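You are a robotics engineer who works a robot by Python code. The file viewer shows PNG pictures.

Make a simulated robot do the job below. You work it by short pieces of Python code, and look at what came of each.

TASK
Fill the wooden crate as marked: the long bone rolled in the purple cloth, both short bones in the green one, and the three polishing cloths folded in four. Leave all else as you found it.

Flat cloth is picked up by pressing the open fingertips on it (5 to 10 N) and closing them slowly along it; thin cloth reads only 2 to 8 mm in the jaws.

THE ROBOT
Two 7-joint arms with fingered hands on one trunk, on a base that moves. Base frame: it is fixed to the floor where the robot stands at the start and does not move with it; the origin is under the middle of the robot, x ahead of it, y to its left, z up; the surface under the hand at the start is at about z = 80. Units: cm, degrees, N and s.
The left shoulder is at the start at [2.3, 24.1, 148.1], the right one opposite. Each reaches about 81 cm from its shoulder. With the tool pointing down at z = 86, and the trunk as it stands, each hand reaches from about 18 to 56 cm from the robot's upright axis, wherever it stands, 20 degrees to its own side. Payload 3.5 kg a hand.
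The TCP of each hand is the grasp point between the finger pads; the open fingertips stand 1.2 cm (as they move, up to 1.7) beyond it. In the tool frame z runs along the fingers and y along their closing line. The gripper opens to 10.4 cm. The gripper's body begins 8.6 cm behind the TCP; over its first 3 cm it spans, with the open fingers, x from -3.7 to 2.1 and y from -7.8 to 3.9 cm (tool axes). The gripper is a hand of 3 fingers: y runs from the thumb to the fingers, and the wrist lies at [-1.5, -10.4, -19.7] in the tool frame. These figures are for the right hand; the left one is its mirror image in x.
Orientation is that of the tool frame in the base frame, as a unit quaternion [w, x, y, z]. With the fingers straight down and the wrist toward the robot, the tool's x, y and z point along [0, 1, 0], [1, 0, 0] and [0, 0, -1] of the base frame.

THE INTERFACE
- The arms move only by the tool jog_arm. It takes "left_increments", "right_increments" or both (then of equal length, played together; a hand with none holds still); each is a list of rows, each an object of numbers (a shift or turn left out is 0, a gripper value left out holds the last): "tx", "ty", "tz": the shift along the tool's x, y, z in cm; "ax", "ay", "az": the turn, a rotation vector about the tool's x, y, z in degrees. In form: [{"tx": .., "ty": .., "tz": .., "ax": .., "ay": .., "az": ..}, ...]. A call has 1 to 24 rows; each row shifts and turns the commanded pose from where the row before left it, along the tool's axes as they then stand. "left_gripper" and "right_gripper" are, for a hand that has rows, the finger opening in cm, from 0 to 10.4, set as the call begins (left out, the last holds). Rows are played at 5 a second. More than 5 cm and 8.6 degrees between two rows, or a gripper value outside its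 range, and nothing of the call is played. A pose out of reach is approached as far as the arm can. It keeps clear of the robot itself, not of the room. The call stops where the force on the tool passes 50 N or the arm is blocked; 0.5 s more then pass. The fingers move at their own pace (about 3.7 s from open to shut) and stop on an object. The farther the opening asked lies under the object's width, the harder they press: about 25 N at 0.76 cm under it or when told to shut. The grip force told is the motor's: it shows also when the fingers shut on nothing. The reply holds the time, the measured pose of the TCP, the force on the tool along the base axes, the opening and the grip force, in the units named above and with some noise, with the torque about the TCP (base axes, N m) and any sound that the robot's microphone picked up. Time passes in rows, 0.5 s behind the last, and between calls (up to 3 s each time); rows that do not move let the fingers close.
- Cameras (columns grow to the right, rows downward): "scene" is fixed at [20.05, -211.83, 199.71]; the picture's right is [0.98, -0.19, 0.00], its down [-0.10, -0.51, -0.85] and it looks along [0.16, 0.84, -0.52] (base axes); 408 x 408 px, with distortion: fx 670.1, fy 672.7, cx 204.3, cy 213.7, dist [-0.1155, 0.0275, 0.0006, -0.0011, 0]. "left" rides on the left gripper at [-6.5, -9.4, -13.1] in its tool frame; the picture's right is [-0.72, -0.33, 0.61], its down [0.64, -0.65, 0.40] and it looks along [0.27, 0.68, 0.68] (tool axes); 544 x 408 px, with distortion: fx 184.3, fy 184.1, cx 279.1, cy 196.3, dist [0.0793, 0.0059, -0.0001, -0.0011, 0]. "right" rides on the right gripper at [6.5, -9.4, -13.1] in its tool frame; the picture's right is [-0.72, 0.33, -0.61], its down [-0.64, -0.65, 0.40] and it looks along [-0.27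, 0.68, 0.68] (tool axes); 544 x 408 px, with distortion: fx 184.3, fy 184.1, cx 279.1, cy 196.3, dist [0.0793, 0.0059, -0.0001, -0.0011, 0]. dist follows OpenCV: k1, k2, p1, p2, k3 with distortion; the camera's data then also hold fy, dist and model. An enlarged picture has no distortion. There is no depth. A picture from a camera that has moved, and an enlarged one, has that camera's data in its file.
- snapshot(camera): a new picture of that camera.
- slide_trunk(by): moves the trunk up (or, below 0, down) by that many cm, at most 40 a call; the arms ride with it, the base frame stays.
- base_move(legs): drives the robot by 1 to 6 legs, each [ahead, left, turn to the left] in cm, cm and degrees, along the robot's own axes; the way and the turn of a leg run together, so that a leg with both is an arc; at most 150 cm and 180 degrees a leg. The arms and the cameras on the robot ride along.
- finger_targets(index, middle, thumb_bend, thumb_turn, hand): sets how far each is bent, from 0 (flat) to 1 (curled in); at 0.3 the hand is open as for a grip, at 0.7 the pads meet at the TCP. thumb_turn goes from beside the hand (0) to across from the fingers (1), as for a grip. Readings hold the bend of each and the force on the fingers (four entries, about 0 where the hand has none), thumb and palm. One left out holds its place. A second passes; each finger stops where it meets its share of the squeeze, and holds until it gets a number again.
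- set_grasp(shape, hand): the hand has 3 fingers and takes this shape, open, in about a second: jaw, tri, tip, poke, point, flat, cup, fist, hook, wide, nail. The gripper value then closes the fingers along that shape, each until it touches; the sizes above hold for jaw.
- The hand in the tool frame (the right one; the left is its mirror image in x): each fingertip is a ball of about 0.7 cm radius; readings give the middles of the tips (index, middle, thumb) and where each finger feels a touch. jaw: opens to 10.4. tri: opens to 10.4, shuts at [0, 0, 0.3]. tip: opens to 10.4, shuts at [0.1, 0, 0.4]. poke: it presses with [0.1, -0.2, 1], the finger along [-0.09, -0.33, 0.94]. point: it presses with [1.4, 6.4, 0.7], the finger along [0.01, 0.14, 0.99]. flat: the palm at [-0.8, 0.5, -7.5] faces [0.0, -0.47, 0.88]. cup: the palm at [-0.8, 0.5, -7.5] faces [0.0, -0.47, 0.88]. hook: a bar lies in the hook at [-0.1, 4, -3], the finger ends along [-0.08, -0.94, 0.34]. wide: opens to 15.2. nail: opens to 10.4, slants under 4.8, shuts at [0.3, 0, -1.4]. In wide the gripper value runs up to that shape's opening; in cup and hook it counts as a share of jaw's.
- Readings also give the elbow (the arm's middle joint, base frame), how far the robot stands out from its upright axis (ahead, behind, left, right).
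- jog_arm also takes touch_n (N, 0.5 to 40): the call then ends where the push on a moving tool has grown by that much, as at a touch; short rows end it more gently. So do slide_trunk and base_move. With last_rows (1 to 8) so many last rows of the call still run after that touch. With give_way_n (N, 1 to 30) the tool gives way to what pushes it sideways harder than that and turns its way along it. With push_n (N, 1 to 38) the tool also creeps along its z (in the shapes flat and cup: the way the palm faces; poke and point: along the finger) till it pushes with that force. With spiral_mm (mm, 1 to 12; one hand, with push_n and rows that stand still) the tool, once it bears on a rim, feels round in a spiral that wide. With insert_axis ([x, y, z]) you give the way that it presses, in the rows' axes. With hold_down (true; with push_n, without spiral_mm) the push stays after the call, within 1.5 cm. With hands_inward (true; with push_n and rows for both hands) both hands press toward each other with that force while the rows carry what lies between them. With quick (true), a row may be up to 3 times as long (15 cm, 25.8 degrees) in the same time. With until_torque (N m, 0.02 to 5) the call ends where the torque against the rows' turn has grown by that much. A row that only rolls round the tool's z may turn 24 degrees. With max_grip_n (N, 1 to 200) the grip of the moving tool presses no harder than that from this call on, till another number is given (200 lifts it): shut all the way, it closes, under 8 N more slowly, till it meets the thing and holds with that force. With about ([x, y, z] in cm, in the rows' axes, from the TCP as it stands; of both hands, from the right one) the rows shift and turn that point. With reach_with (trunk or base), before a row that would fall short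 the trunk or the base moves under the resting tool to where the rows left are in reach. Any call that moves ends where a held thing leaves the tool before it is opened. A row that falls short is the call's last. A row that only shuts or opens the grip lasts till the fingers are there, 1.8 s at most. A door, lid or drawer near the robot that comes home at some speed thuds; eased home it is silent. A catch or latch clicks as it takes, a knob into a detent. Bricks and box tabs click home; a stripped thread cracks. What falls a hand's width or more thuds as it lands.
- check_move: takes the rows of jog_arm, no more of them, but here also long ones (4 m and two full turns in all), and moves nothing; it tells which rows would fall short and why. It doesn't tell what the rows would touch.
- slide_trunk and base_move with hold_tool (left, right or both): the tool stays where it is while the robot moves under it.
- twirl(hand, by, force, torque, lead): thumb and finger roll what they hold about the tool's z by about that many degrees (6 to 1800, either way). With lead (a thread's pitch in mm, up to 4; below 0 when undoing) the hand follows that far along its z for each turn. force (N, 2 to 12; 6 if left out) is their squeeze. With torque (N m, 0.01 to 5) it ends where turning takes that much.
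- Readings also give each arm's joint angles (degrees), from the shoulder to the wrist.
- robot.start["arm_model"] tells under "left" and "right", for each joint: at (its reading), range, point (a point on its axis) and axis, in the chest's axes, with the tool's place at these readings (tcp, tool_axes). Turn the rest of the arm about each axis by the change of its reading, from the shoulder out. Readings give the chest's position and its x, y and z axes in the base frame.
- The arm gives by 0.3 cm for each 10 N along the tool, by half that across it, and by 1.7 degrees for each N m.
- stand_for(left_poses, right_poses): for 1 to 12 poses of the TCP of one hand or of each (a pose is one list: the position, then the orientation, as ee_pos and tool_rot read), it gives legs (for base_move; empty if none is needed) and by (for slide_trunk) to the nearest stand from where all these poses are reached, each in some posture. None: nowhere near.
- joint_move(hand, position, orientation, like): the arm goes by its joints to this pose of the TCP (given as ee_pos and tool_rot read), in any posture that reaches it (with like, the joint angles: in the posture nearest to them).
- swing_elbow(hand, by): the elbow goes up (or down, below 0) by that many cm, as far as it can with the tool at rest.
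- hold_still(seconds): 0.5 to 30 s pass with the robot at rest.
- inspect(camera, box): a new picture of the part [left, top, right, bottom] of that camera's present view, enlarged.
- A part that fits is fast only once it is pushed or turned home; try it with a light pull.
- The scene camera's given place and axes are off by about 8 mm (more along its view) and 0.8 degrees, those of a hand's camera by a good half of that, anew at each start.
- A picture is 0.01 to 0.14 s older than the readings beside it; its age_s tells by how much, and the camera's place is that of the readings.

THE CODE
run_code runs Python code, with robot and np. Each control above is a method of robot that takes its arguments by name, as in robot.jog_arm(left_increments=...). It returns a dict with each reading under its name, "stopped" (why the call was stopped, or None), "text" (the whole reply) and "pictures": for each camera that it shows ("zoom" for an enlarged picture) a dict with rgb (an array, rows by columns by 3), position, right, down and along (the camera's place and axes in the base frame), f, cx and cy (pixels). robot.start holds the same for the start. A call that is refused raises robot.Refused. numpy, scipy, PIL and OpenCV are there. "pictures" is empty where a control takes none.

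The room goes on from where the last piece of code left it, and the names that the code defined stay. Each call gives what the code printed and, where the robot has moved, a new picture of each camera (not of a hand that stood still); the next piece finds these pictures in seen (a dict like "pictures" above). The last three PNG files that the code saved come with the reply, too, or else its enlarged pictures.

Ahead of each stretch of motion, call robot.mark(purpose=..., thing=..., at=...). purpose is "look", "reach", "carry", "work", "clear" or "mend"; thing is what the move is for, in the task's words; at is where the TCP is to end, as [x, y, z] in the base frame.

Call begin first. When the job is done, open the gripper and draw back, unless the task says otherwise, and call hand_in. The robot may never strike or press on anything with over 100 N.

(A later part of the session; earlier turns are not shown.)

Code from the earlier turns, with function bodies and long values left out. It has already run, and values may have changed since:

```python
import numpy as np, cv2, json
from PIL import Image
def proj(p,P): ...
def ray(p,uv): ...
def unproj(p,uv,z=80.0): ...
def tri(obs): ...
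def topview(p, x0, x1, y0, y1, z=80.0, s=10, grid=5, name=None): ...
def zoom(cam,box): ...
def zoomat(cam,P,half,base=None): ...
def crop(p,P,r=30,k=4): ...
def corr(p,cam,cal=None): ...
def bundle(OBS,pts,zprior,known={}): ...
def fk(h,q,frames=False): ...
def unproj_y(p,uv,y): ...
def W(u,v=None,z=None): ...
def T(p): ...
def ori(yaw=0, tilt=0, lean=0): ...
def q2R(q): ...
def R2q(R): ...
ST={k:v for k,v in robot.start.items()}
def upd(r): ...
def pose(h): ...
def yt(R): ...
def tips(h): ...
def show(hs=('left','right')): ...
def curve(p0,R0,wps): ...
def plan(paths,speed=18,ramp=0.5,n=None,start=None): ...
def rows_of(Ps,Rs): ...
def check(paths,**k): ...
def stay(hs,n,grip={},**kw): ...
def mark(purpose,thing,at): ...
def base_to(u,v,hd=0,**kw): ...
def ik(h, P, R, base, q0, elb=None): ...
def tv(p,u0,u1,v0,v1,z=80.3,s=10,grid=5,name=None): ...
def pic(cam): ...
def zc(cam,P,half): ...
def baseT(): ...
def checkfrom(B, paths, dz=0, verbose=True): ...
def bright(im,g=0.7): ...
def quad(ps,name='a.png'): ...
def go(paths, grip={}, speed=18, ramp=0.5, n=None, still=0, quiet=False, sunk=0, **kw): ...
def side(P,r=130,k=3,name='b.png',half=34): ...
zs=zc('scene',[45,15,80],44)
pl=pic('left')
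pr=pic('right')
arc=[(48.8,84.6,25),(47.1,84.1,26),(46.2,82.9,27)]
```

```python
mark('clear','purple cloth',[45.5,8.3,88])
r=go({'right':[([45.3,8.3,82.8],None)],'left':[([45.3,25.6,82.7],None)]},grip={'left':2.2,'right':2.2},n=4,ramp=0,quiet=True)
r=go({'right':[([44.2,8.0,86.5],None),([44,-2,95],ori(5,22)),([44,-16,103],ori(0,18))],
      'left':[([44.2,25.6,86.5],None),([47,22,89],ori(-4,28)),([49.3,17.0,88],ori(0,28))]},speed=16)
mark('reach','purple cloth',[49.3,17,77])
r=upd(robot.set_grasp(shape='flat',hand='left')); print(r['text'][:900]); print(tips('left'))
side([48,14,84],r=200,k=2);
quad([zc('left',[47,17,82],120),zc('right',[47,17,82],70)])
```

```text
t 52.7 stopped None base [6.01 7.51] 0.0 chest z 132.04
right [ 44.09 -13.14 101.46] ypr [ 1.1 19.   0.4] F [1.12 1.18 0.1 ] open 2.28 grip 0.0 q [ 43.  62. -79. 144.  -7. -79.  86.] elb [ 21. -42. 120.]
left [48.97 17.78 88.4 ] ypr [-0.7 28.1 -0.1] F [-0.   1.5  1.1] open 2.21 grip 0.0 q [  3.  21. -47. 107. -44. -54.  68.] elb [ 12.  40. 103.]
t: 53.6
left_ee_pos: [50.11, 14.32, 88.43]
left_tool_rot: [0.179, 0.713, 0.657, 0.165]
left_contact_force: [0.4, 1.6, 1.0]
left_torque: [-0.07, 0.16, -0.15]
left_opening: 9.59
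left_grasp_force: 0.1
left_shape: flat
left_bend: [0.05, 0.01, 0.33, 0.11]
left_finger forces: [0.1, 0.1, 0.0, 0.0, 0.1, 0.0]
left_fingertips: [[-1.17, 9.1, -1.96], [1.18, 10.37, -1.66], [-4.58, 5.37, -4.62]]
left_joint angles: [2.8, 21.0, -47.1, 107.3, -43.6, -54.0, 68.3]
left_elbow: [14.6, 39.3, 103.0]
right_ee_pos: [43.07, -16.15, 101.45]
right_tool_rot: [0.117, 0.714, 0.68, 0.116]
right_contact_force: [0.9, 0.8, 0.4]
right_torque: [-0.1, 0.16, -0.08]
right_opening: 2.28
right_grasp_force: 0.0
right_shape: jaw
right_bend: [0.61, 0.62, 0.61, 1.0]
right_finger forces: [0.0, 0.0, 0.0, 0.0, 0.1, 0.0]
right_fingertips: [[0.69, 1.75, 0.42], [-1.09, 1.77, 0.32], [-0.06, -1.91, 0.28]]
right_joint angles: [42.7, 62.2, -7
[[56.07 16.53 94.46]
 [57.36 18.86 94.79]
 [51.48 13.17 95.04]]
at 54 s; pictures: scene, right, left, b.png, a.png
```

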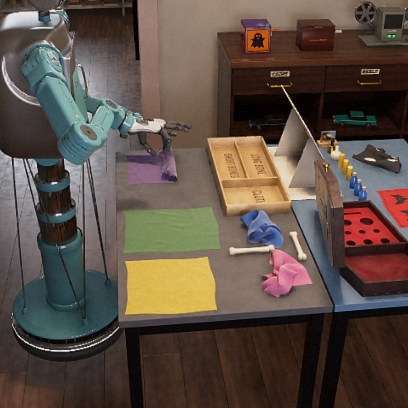

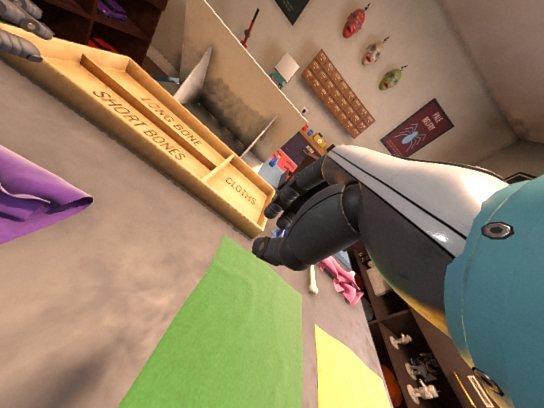

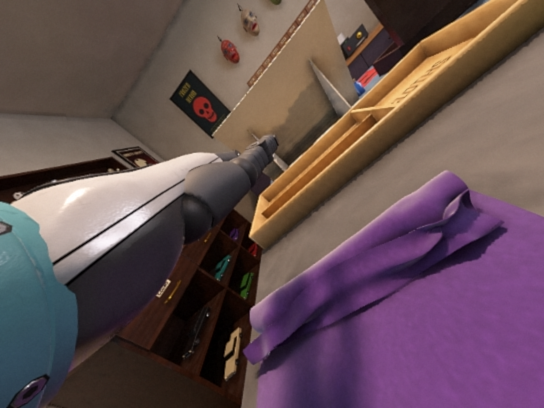

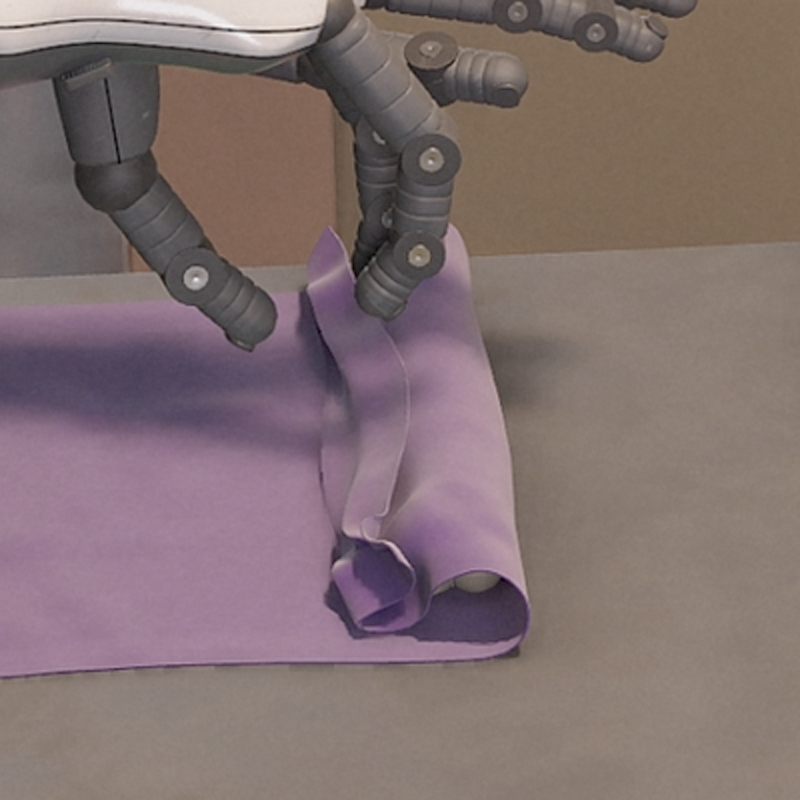

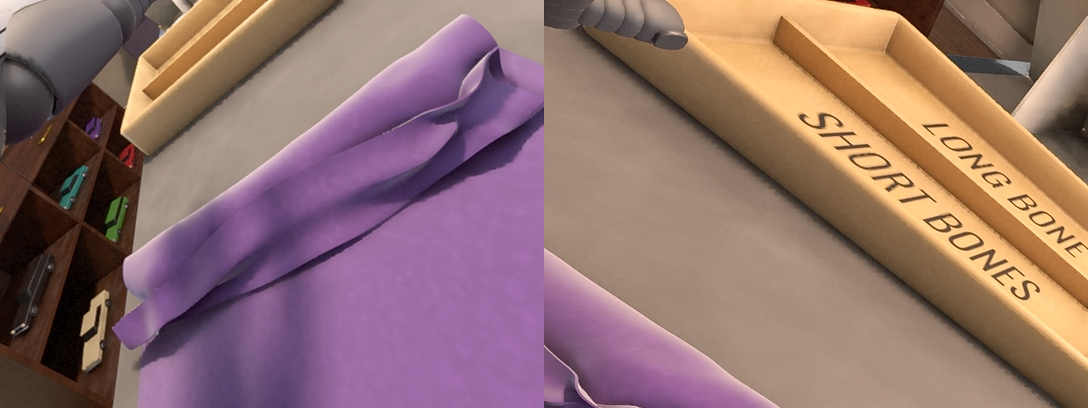

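```python
mark('reach','purple cloth',[49.6,17.8,77.2])
r=go({'left':[([49.6,17.8,79.2],ori(0,28))]},speed=12,quiet=True)
r=go({'left':[([49.6,17.8,76.3],ori(0,28))]},n=8,ramp=0,touch_n=4)
print(ST['left_finger forces'],ST.get('left_touch'))
zA=zc('scene',[44,12,82],34)
mark('work','purple cloth',[45,17.8,77.5])
p_=T(pose('left')[0])
r=go({'left':[(p_+[-5,0,0],None)]},n=12,ramp=0.3,push_n=6)
print(ST['left_finger forces'],ST.get('left_touch'))
zB=zc('scene',[44,12,82],34)
Image.fromarray(bright(np.hstack([cv2.resize(z['rgb'],None,fx=1.5,fy=1.5,interpolation=cv2.INTER_CUBIC) for z in (zA,zB)]))).save('b.png')
```

```text
t 57.8 stopped stopped in row 8 (left hand): the force on the tool changed by as much as was asked; the commanded pose now lies on the row's line, as far along as the tool got base [6.01 7.51] 0.0 chest z 132.14
left [49.58 17.77 76.62] ypr [-0.3 28.1 -0. ] F [0.72 1.15 3.  ] open 9.59 grip 0.1 q [  5.  13. -48.  76. -66. -40.  96.] elb [ 13.  36. 102.]
[0.1, 0.1, 0.0, 0.0, 0.0, 0.0] [[-0.85, 0.74, 1.04], None, None]
t 60.7 stopped None base [6.01 7.51] 0.0 chest z 132.14
left [44.76 17.76 76.54] ypr [ 0.1 28.3 -0.3] F [2.38 1.77 7.1 ] open 9.59 grip 0.0 q [ -2.  15. -49.  82. -70. -43.  98.] elb [  9.  37. 102.]
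[0.1, 0.1, 0.0, 0.1, 0.5, 0.0] [None, None, [-3.3, 2.91, -5.13]]
at 61 s; pictures: scene, left, b.png
```

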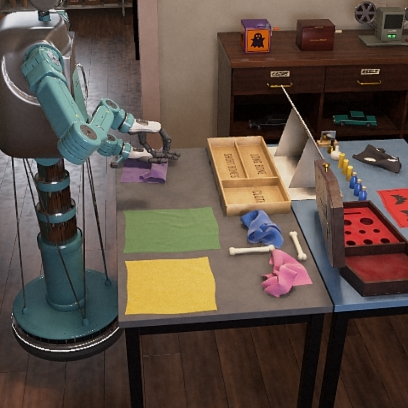

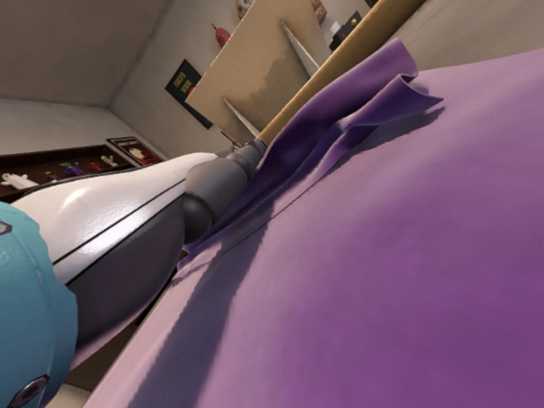

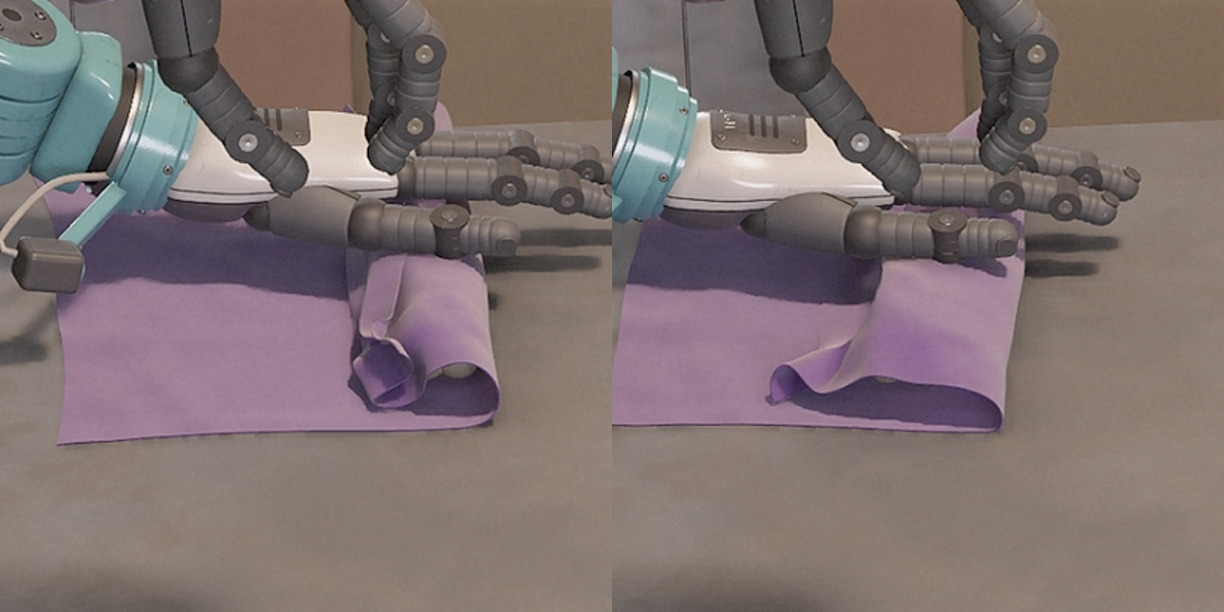

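```python
mark('mend','purple cloth',[50.8,17.8,76.6])
p_=T(pose('left')[0])
r=go({'left':[(p_+[6,0,0],None)]},n=13,ramp=0.3,push_n=6)
zC=zc('scene',[44,12,82],34)
Image.fromarray(bright(np.hstack([cv2.resize(z['rgb'],None,fx=1.5,fy=1.5,interpolation=cv2.INTER_CUBIC) for z in (zB,zC)]))).save('b.png')
Image.fromarray(bright(np.hstack([tv(z,25,60,-2,34,s=14) for z in (zB,zC)]))).save('a.png')
```

```text
t 63.8 stopped None base [6.01 7.51] 0.0 chest z 132.14
left [50.55 17.75 76.52] ypr [-0.  28.2 -0.3] F [-1.46  2.3   6.1 ] open 9.59 grip 0.1 q [  6.  12. -46.  74. -67. -38.  96.] elb [ 14.  36. 102.]
at 64 s; pictures: scene, left, b.png, a.png
```

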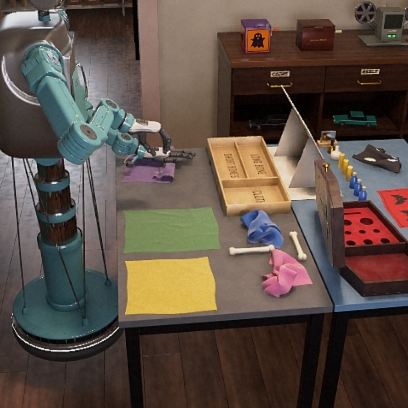

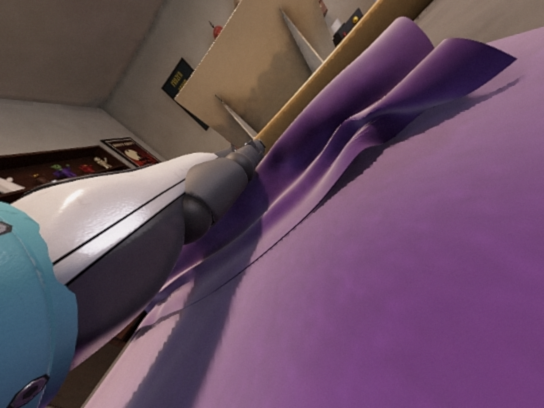

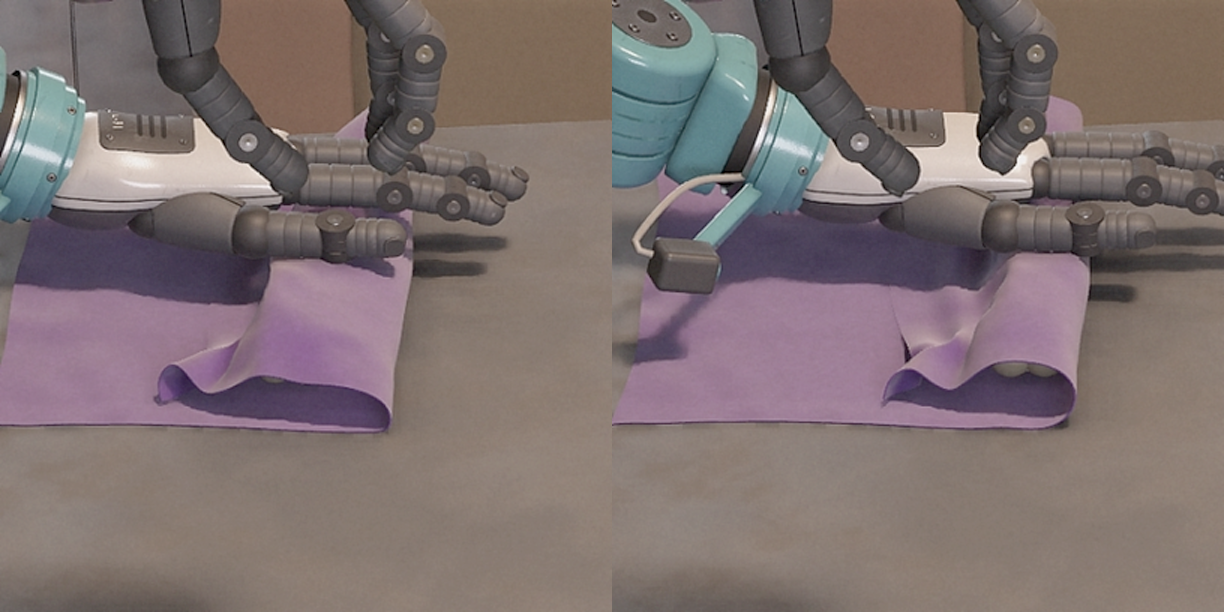

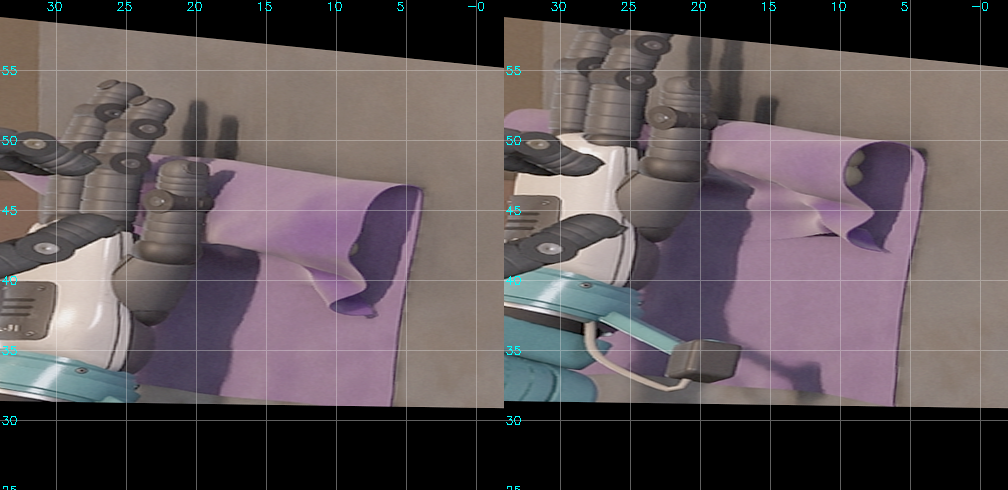

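```python
mark('clear','purple cloth',[49,17,90])
r=go({'left':[([50.3,17.7,81],None),([48,17,90],ori(-5,8))]},sunk=0.3,quiet=True)
mark('reach','purple cloth',[35,26.5,81.2])
r=upd(robot.set_grasp(shape='jaw',hand='left'))
base_to(-2,17.5)
pl=pic('left');pr=pic('right');zs=zc('scene',[42,15,80],40)
Image.fromarray(bright(np.hstack([tv(pl,25,60,-2,34,s=10),tv(pr,25,60,-2,34,s=10),tv(zs,25,60,-2,34,s=10)]))).save('a.png')
Image.fromarray(cv2.resize(bright(zs['rgb']),None,fx=2,fy=2,interpolation=cv2.INTER_CUBIC)).save('b.png')
```

```text
t 68.4 stopped None base [-1.61 17.43] -0.2 chest z 132.13
left [40.1  26.92 90.1 ] ypr [-5.1  7.9  0.3] F [-0.62  0.26  0.5 ] open 9.66 grip 0.1 q [ 13.  21. -45. 114. -10. -72.  46.] elb [  9.  50. 104.]
right [ 36.16  -3.12 101.49] ypr [ 1.1 19.   0.3] F [ 1.3  -0.01  0.2 ] open 2.28 grip 0.1 q [ 43.  62. -79. 144.  -7. -79.  86.] elb [ 13. -32. 120.]
at 68 s; pictures: scene, right, left, a.png, b.png
```

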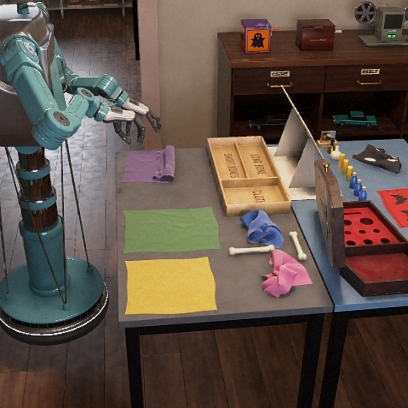

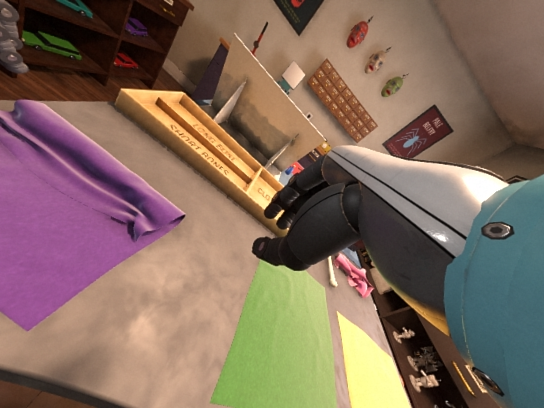

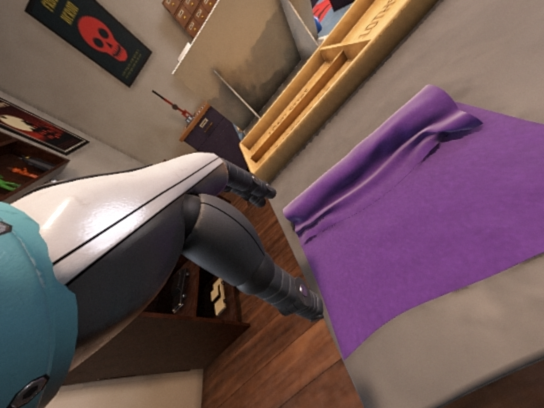

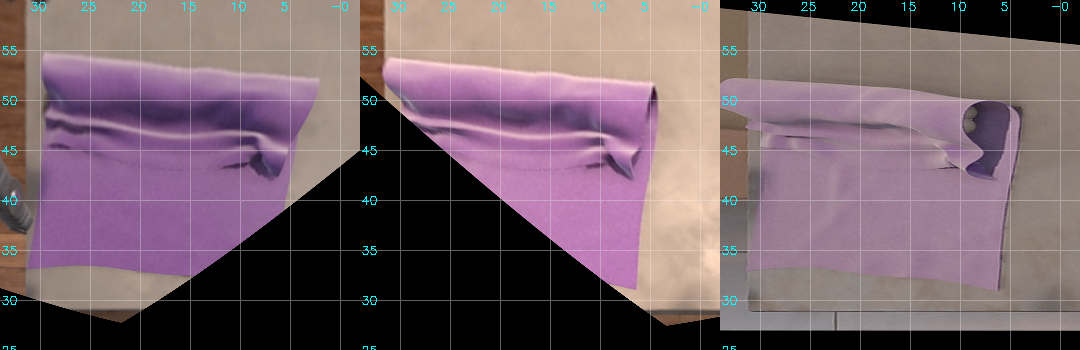

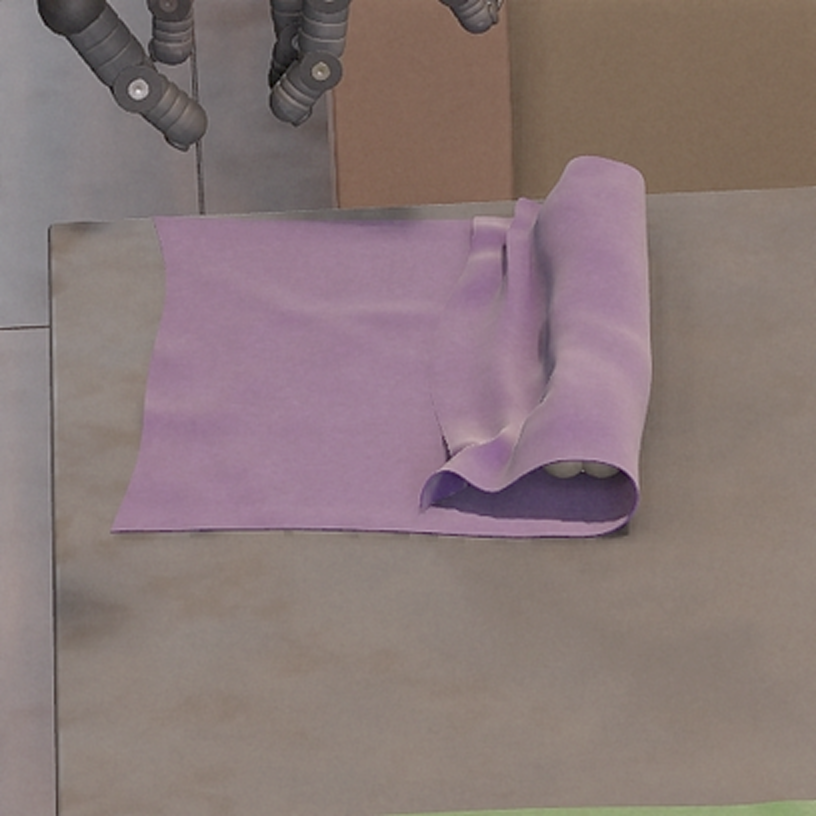

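```python
mark('reach','purple cloth',[33.8,9.6,81.2])
paths={'right':[([34.5,6.5,90],ori(3,3)),([33.8,9.6,84],ori(3,-0.8)),([33.8,9.6,81.45],ori(3,-0.8))],
       'left':[([37.5,27.3,87],ori(-10,2)),([35.6,27.5,83.6],ori(-13,-0.8)),([35.6,27.5,81.45],ori(-13,-0.8))]}
check(paths)
r=go(paths,grip={'left':4.7,'right':4.7},speed=14,quiet=True)
r=stay(['left','right'],4,push_n=8)
print(tips('left'),tips('right'),ST['left_finger forces'],ST['right_finger forces'])
zA=zc('scene',[37,12,81],34)
mark('work','purple cloth',[36,9.6,81.1])
rows=[{'ty':0.27}]*8+[{'ty':0.0}]*2
r=upd(robot.jog_arm(left_increments=rows,right_increments=rows,left_gripper=0,right_gripper=0,push_n=8,max_grip_n=10)); show()
print(ST['left_fingertips'],ST['right_fingertips'],ST['left_finger forces'],ST['right_finger forces'])
zB=zc('scene',[37,12,81],34)
def pair(zs,name='b.png',k=1.5): Image.fromarray(bright(np.hstack([cv2.resize(z['rgb'][:408],None,fx=k,fy=k,interpolation=cv2.INTER_CUBIC) for z in zs]))).save(name)
pair([zA,zB])
def cross(hf=45):
    L=T(pose('left')[0]);R_=T(pose('right')[0]); quad([zc('left',L,hf),zc('right',R_,hf),zc('left',R_,hf),zc('right',L,hf)])
cross()
```

```text
10 rows: every row is in reach
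left fingertips at the last pose, as now bent (base frame): [[42.7, 22.6, 81.1], [43.4, 24.2, 81.0], [31.7, 26.6, 81.4]]
right fingertips at the last pose, as now bent (base frame): [[36.2, 7.7, 81.0], [36.2, 6.0, 81.0], [32.5, 7.2, 81.1]]
t 72.8 stopped None base [-1.64 17.47] -0.2 chest z 132.14
left [35.72 27.39 81.2 ] ypr [-12.8   0.   -0.3] F [0.5  0.03 7.4 ] open 4.67 grip 0.2 q [  9.  24. -47. 103.  -4. -60.  42.] elb [  7.  52. 104.]
right [33.92  9.6  81.19] ypr [2.9 0.1 0.2] F [-0.44 -0.83  7.7 ] open 4.69 grip 0.1 q [ 35.  28. -87. 104.  -4. -73.  86.] elb [ 17. -19. 108.]
[[38.45 26.11 80.81]
 [38.86 27.76 80.86]
 [32.71 28.12 80.9 ]] [[36.86 10.42 80.87]
 [36.95  8.62 80.75]
 [30.86  9.41 80.91]] [0.0, 0.1, 0.1, 0.1, 0.6, 0.1] [0.3, 0.0, 0.0, 0.0, 0.0, 0.0]
t 75.3 stopped None base [-1.64 17.47] -0.2 chest z 132.14
left [37.68 26.87 81.32] ypr [-12.8  -0.6  -0.1] F [-2.24  0.54  9.  ] open 0.0 grip 10.3 q [ 12.  21. -47. 100.  -1. -61.  40.] elb [  9.  50. 104.]
right [35.96  9.87 81.31] ypr [ 3.  -0.8  0.3] F [-1.81  0.07 10.9 ] open 0.0 grip 9.8 q [ 37.  27. -85. 100.   0. -71.  83.] elb [ 18. -18. 109.]
[[-0.61, 0.27, 0.37], [1.1, 0.11, 0.45], [-0.04, -0.99, 0.51]] [[0.62, 0.3, 0.39], [-1.05, 0.03, 0.55], [-0.06, -0.99, 0.54]] [0.0, 0.0, 0.0, 0.1, 6.0, 0.0] [0.1, 0.1, 0.1, 0.0, 9.6, 0.0]
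at 76 s; pictures: scene, right, left, b.png, a.png
```

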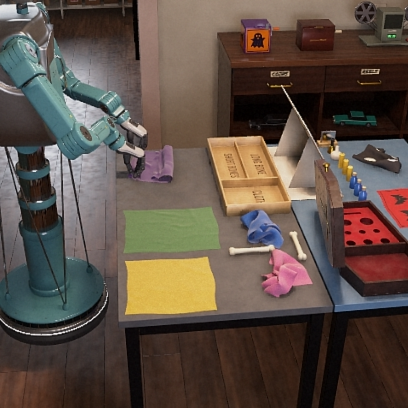

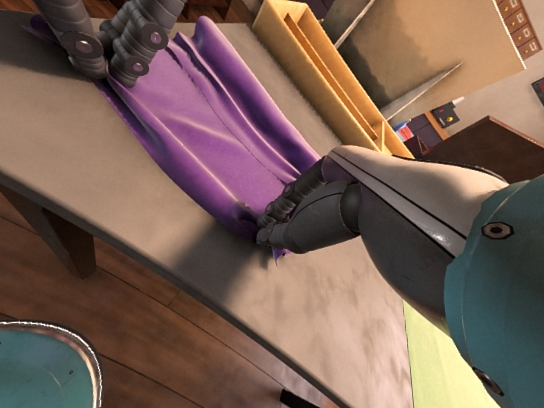

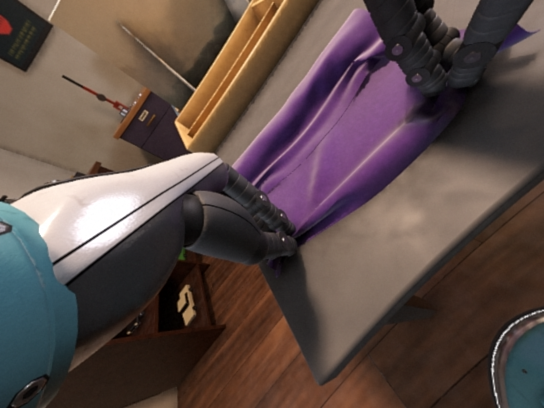

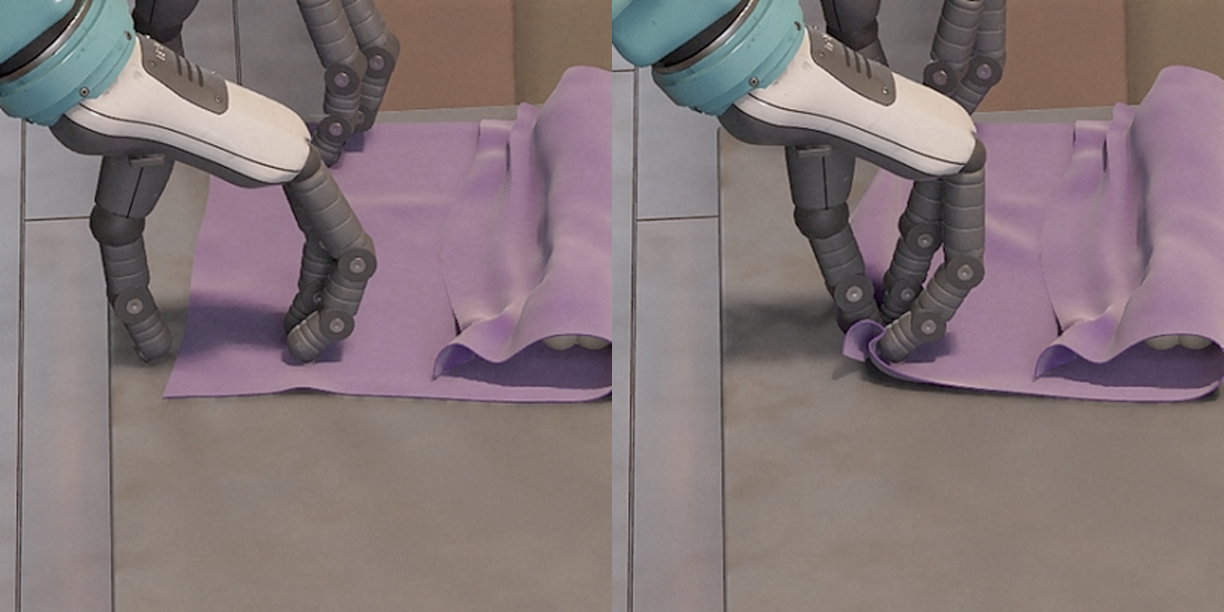

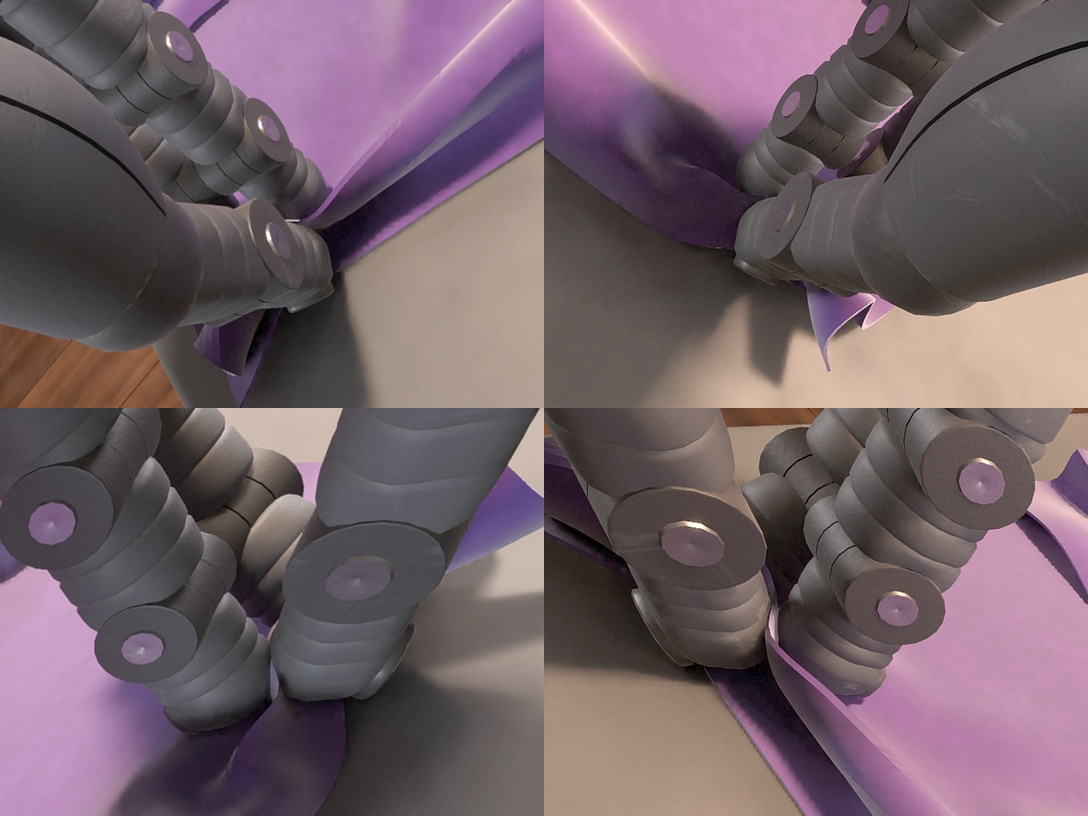

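```python
mark('work','purple cloth',[52,8.2,84.5])
pR=T(pose('right')[0]);pL=T(pose('left')[0])
dirn=np.array([np.cos(np.radians(5)),-np.sin(np.radians(5)),0])
arc=[(0.6,84.3,-1),(4.5,88.2,-2),(9.5,89.3,-4),(13.6,87.6,-6),(16.0,84.8,-8)]
paths={'right':[(pR*[1,1,0]+dirn*d+[0,0,z],ori(3,t)) for d,z,t in arc],'left':[(pL*[1,1,0]+dirn*d+[0,0,z],ori(-13,t)) for d,z,t in arc]}
c=check(paths,speed=9)
if 'every row' in c['text']:
    r=go(paths,speed=9,sunk=0.45)
    print(ST['left_fingertips'],ST['right_fingertips'])
    side([49,12,82]); cross(80)
```

```text
15 rows: every row is in reach
left fingertips at the last pose, as now bent (base frame): [[55.3, 21.0, 83.9], [55.6, 22.8, 83.9], [54.3, 22.0, 84.1]]
right fingertips at the last pose, as now bent (base frame): [[52.6, 5.4, 83.8], [52.3, 3.5, 83.9], [51.5, 4.7, 84.0]]
t 79.6 stopped None base [-1.64 17.47] -0.2 chest z 132.21
right [51.86  8.33 84.73] ypr [ 3.1 -7.8 -0.2] F [-0.55  0.66 -0.3 ] open 0.0 grip 9.8 q [ 54.  16. -76.  67.  30. -59.  57.] elb [ 25. -13. 114.]
left [53.71 25.51 84.84] ypr [-13.3  -8.1   0.1] F [-0.26 -0.62  0.1 ] open 0.0 grip 9.9 q [ 42.   5. -43.  59.  18. -60.  22.] elb [ 23.  42. 110.]
[[-0.71, 0.18, 0.38], [1.15, 0.04, 0.34], [0.0, -1.05, 0.44]] [[0.84, 0.41, 0.41], [-1.12, -0.02, 0.38], [-0.03, -0.76, 0.44]]
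at 80 s; pictures: scene, right, left, b.png, a.png
```

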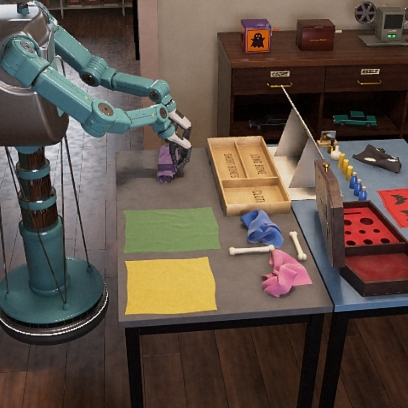

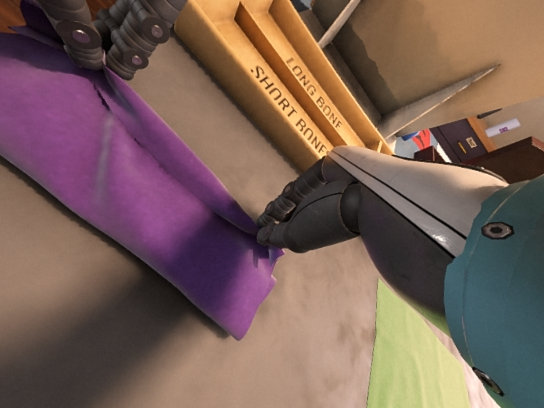

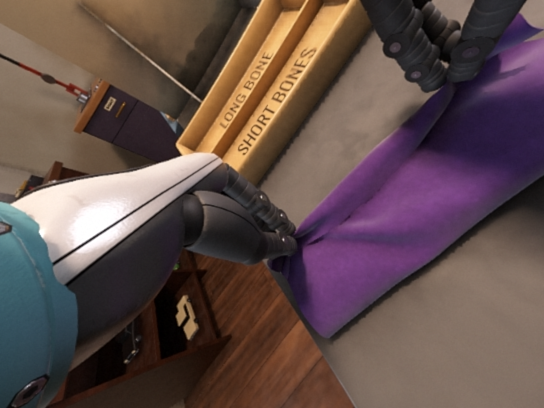

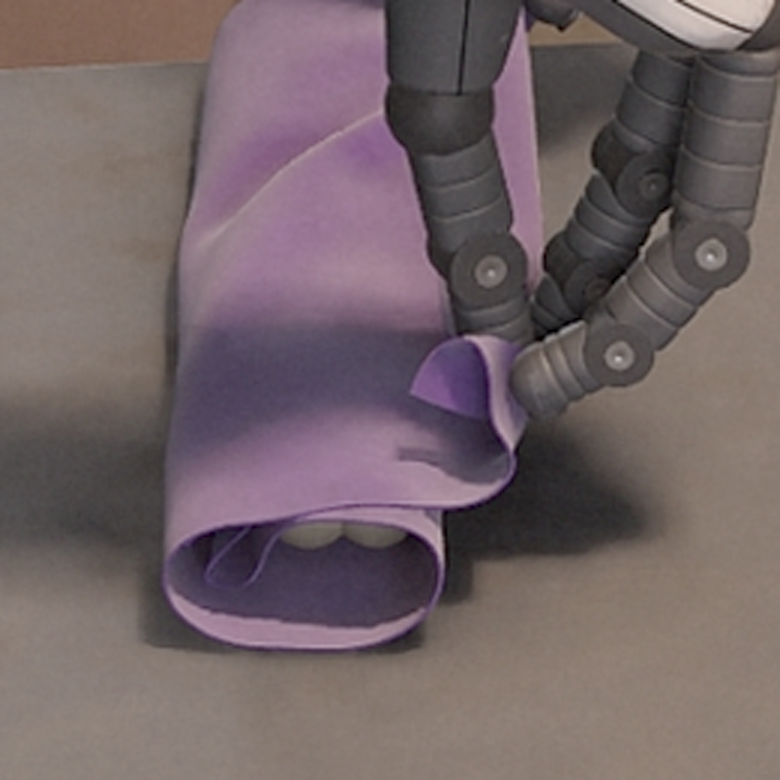

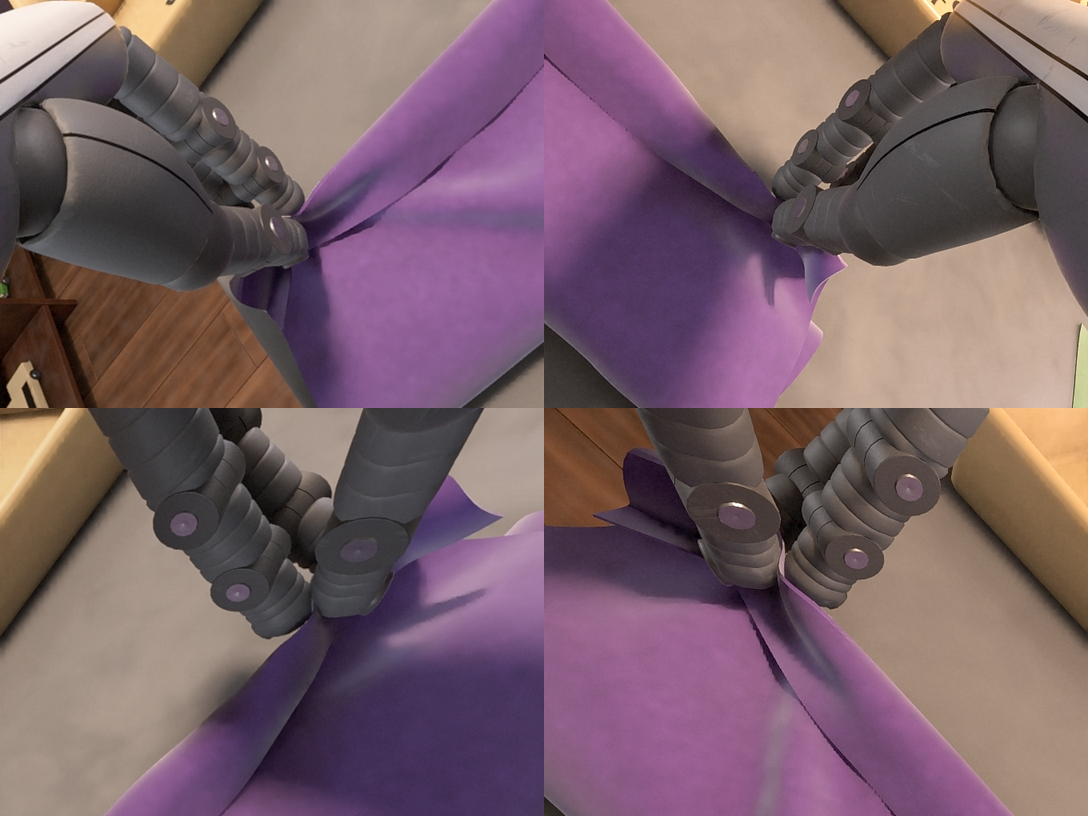

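```python
pR=T(pose('right')[0]);pL=T(pose('left')[0])
mark('work','purple cloth',[54.5,8.1,82])
arc=[(1.8,83.8,-10),(2.6,82.1,-12)]
paths={'right':[(pR*[1,1,0]+dirn*d+[0,0,z],ori(3,t)) for d,z,t in arc],'left':[(pL*[1,1,0]+dirn*d+[0,0,z],ori(-13,t)) for d,z,t in arc]}
c=check(paths,speed=5)
r=go(paths,speed=5)
zA=zc('scene',[50,12,82],34); pair([zA],k=2); cross(80)
```

```text
7 rows: every row is in reach
left fingertips at the last pose, as now bent (base frame): [[57.8, 20.6, 81.6], [58.1, 22.4, 81.6], [56.9, 21.6, 81.8]]
right fingertips at the last pose, as now bent (base frame): [[55.2, 5.0, 81.6], [54.8, 3.1, 81.7], [54.2, 4.2, 81.8]]
t 82.1 stopped None base [-1.64 17.47] -0.2 chest z 132.18
right [54.49  8.08 82.12] ypr [  2.7 -12.    0. ] F [-0.29 -0.22 -0.1 ] open 0.0 grip 9.7 q [ 56.   7. -74.  44.  38. -51.  44.] elb [ 27.  -8. 114.]
left [56.29 25.26 82.06] ypr [-12.9 -11.8  -0.1] F [-0.47 -0.43  0.3 ] open 0.0 grip 9.4 q [ 54.  -4. -49.  25.  30. -46.  15.] elb [ 27.  37. 115.]
at 83 s; pictures: scene, right, left, b.png, a.png
```

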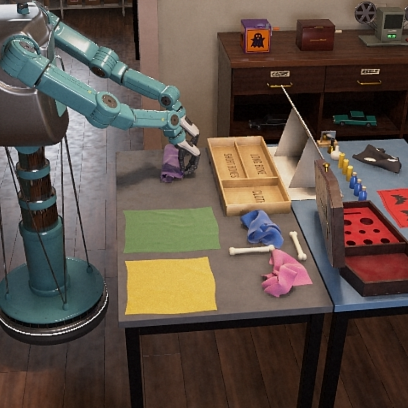

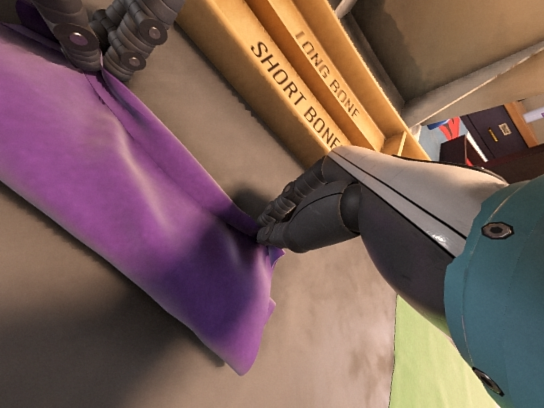

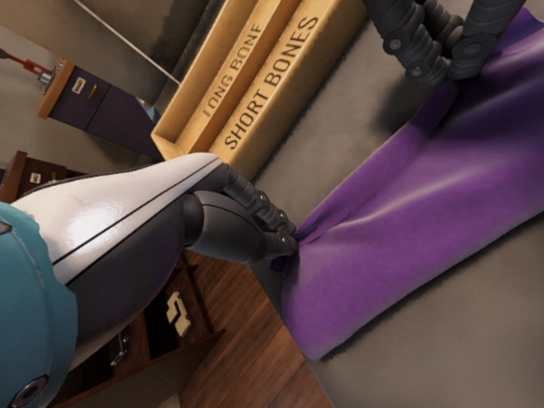

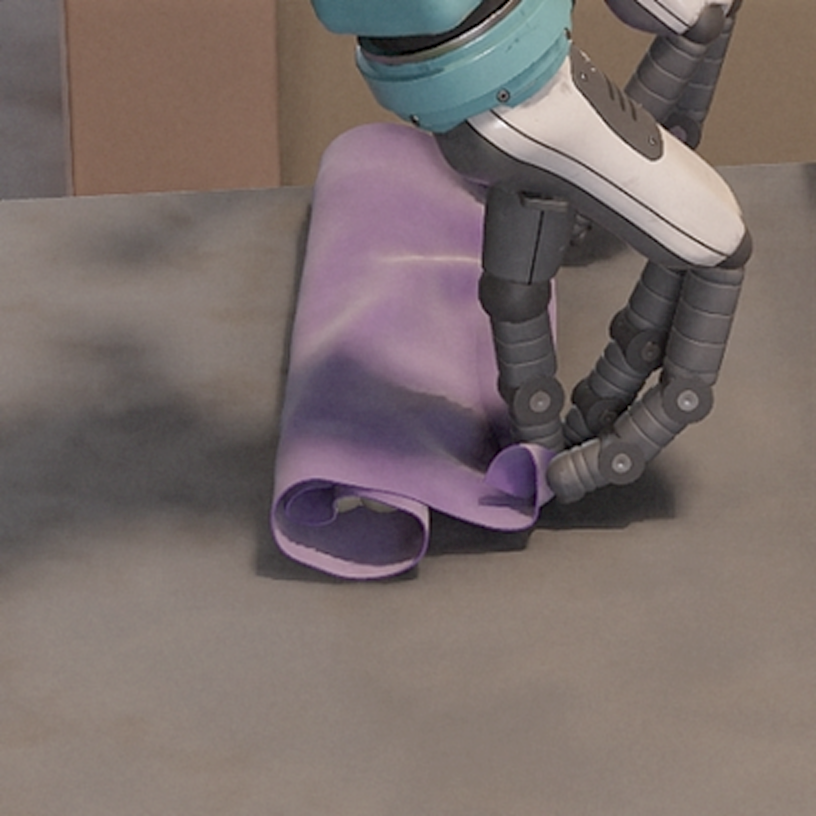

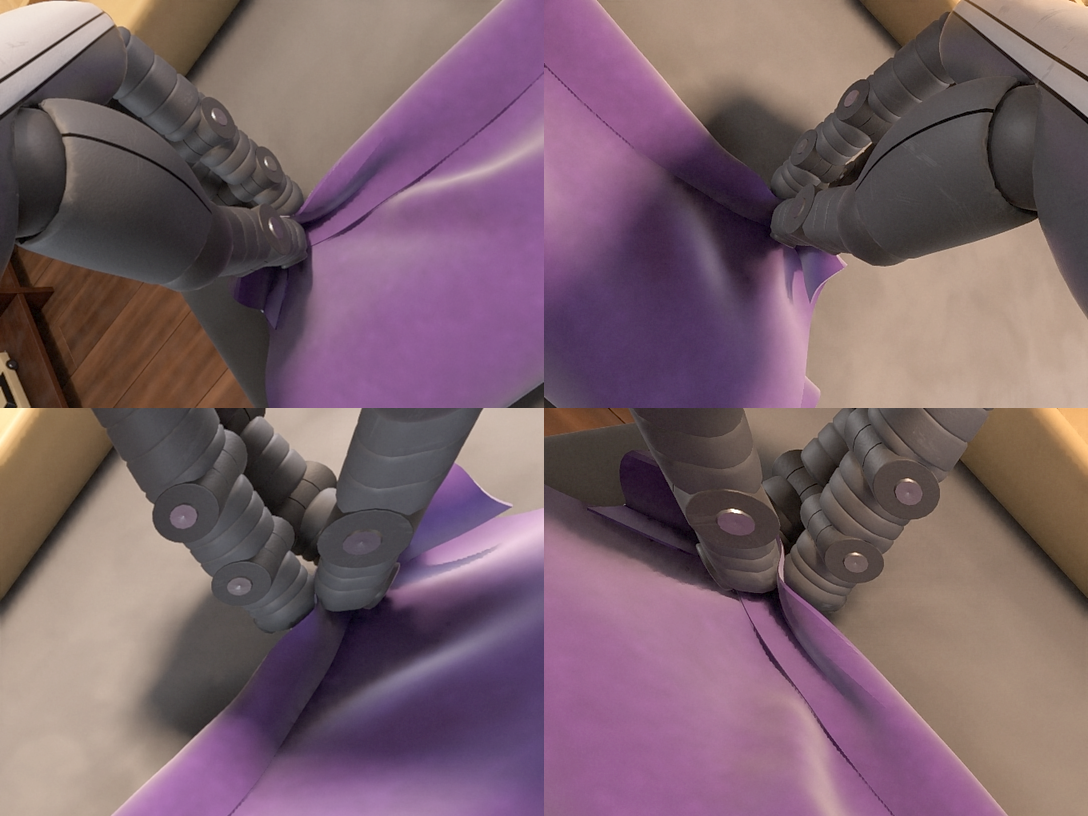

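```python
B=(10.5,-6,-22)
checkfrom(B,{'left':[([49,17,90],ori(-5,-20)),([49.2,16.8,81.9],ori(-5,-20)),([52,16,93],ori(-5,0)),([76,13,95],ori(0,15)),([82.3,13,83],ori(0,12))]})
mark('clear','purple cloth',[52,4,90])
pR=T(pose('right')[0]);pL=T(pose('left')[0])
r=go({'right':[(pR+[0.8,0,0.3],ori(3,-9))],'left':[(pL+[0.8,0,0.3],ori(-13,-9))]},grip={'left':2.0,'right':2.0},n=4,ramp=0,quiet=True)
r=go({'right':[(pR+[0.8,0,3.5],ori(3,-6)),([50,2,91],ori(3,0)),([44,-4,95],ori(5,3))],'left':[(pL+[0.8,0,3.5],ori(-13,-6)),([50,30,90],ori(-2,-8)),([43,38,92],ori(10,-12))]})
base_to(*B)
pl=pic('left');pr=pic('right');zs=zc('scene',[50,15,81],34)
Image.fromarray(bright(np.hstack([tv(pl,35,65,-2,34,z=81.5,s=14),tv(zs,35,65,-2,34,z=81.5,s=14)]))).save('a.png'); pair([zs],k=2)
```

```text
(10.5, -6, -22) every row is in reach
t 88.1 stopped None base [-1.64 17.47] -0.2 chest z 132.13
right [44.   -4.06 94.97] ypr [5.1 2.7 0.1] F [ 0.68  0.35 -0.6 ] open 2.07 grip 0.0 q [ 48.  53. -72. 116.  23. -64.  65.] elb [ 17. -29. 118.]
left [43.03 38.02 92.05] ypr [  9.8 -11.9   0. ] F [-0.18 -0.31 -0.1 ] open 2.07 grip 0.1 q [ 34.  37. -49. 106.  26. -85.  58.] elb [ 17.  58. 111.]
t 90.4 stopped None base [10.33 -5.79] -21.6 chest z 132.13
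left [59.84 -3.44 92.02] ypr [-11.8 -11.9   0.1] F [-0.48 -0.23  0.1 ] open 2.07 grip 0.1 q [ 34.  37. -49. 106.  26. -85.  58.] elb [ 43.  25. 111.]
right [ 45.26 -42.94  95.  ] ypr [-16.6   2.6  -0. ] F [-0.12  0.29 -0.2 ] open 2.07 grip 0.2 q [ 48.  53. -72. 116.  23. -64.  65.] elb [ 11. -56. 118.]
at 90 s; pictures: scene, right, left, a.png, b.png
```

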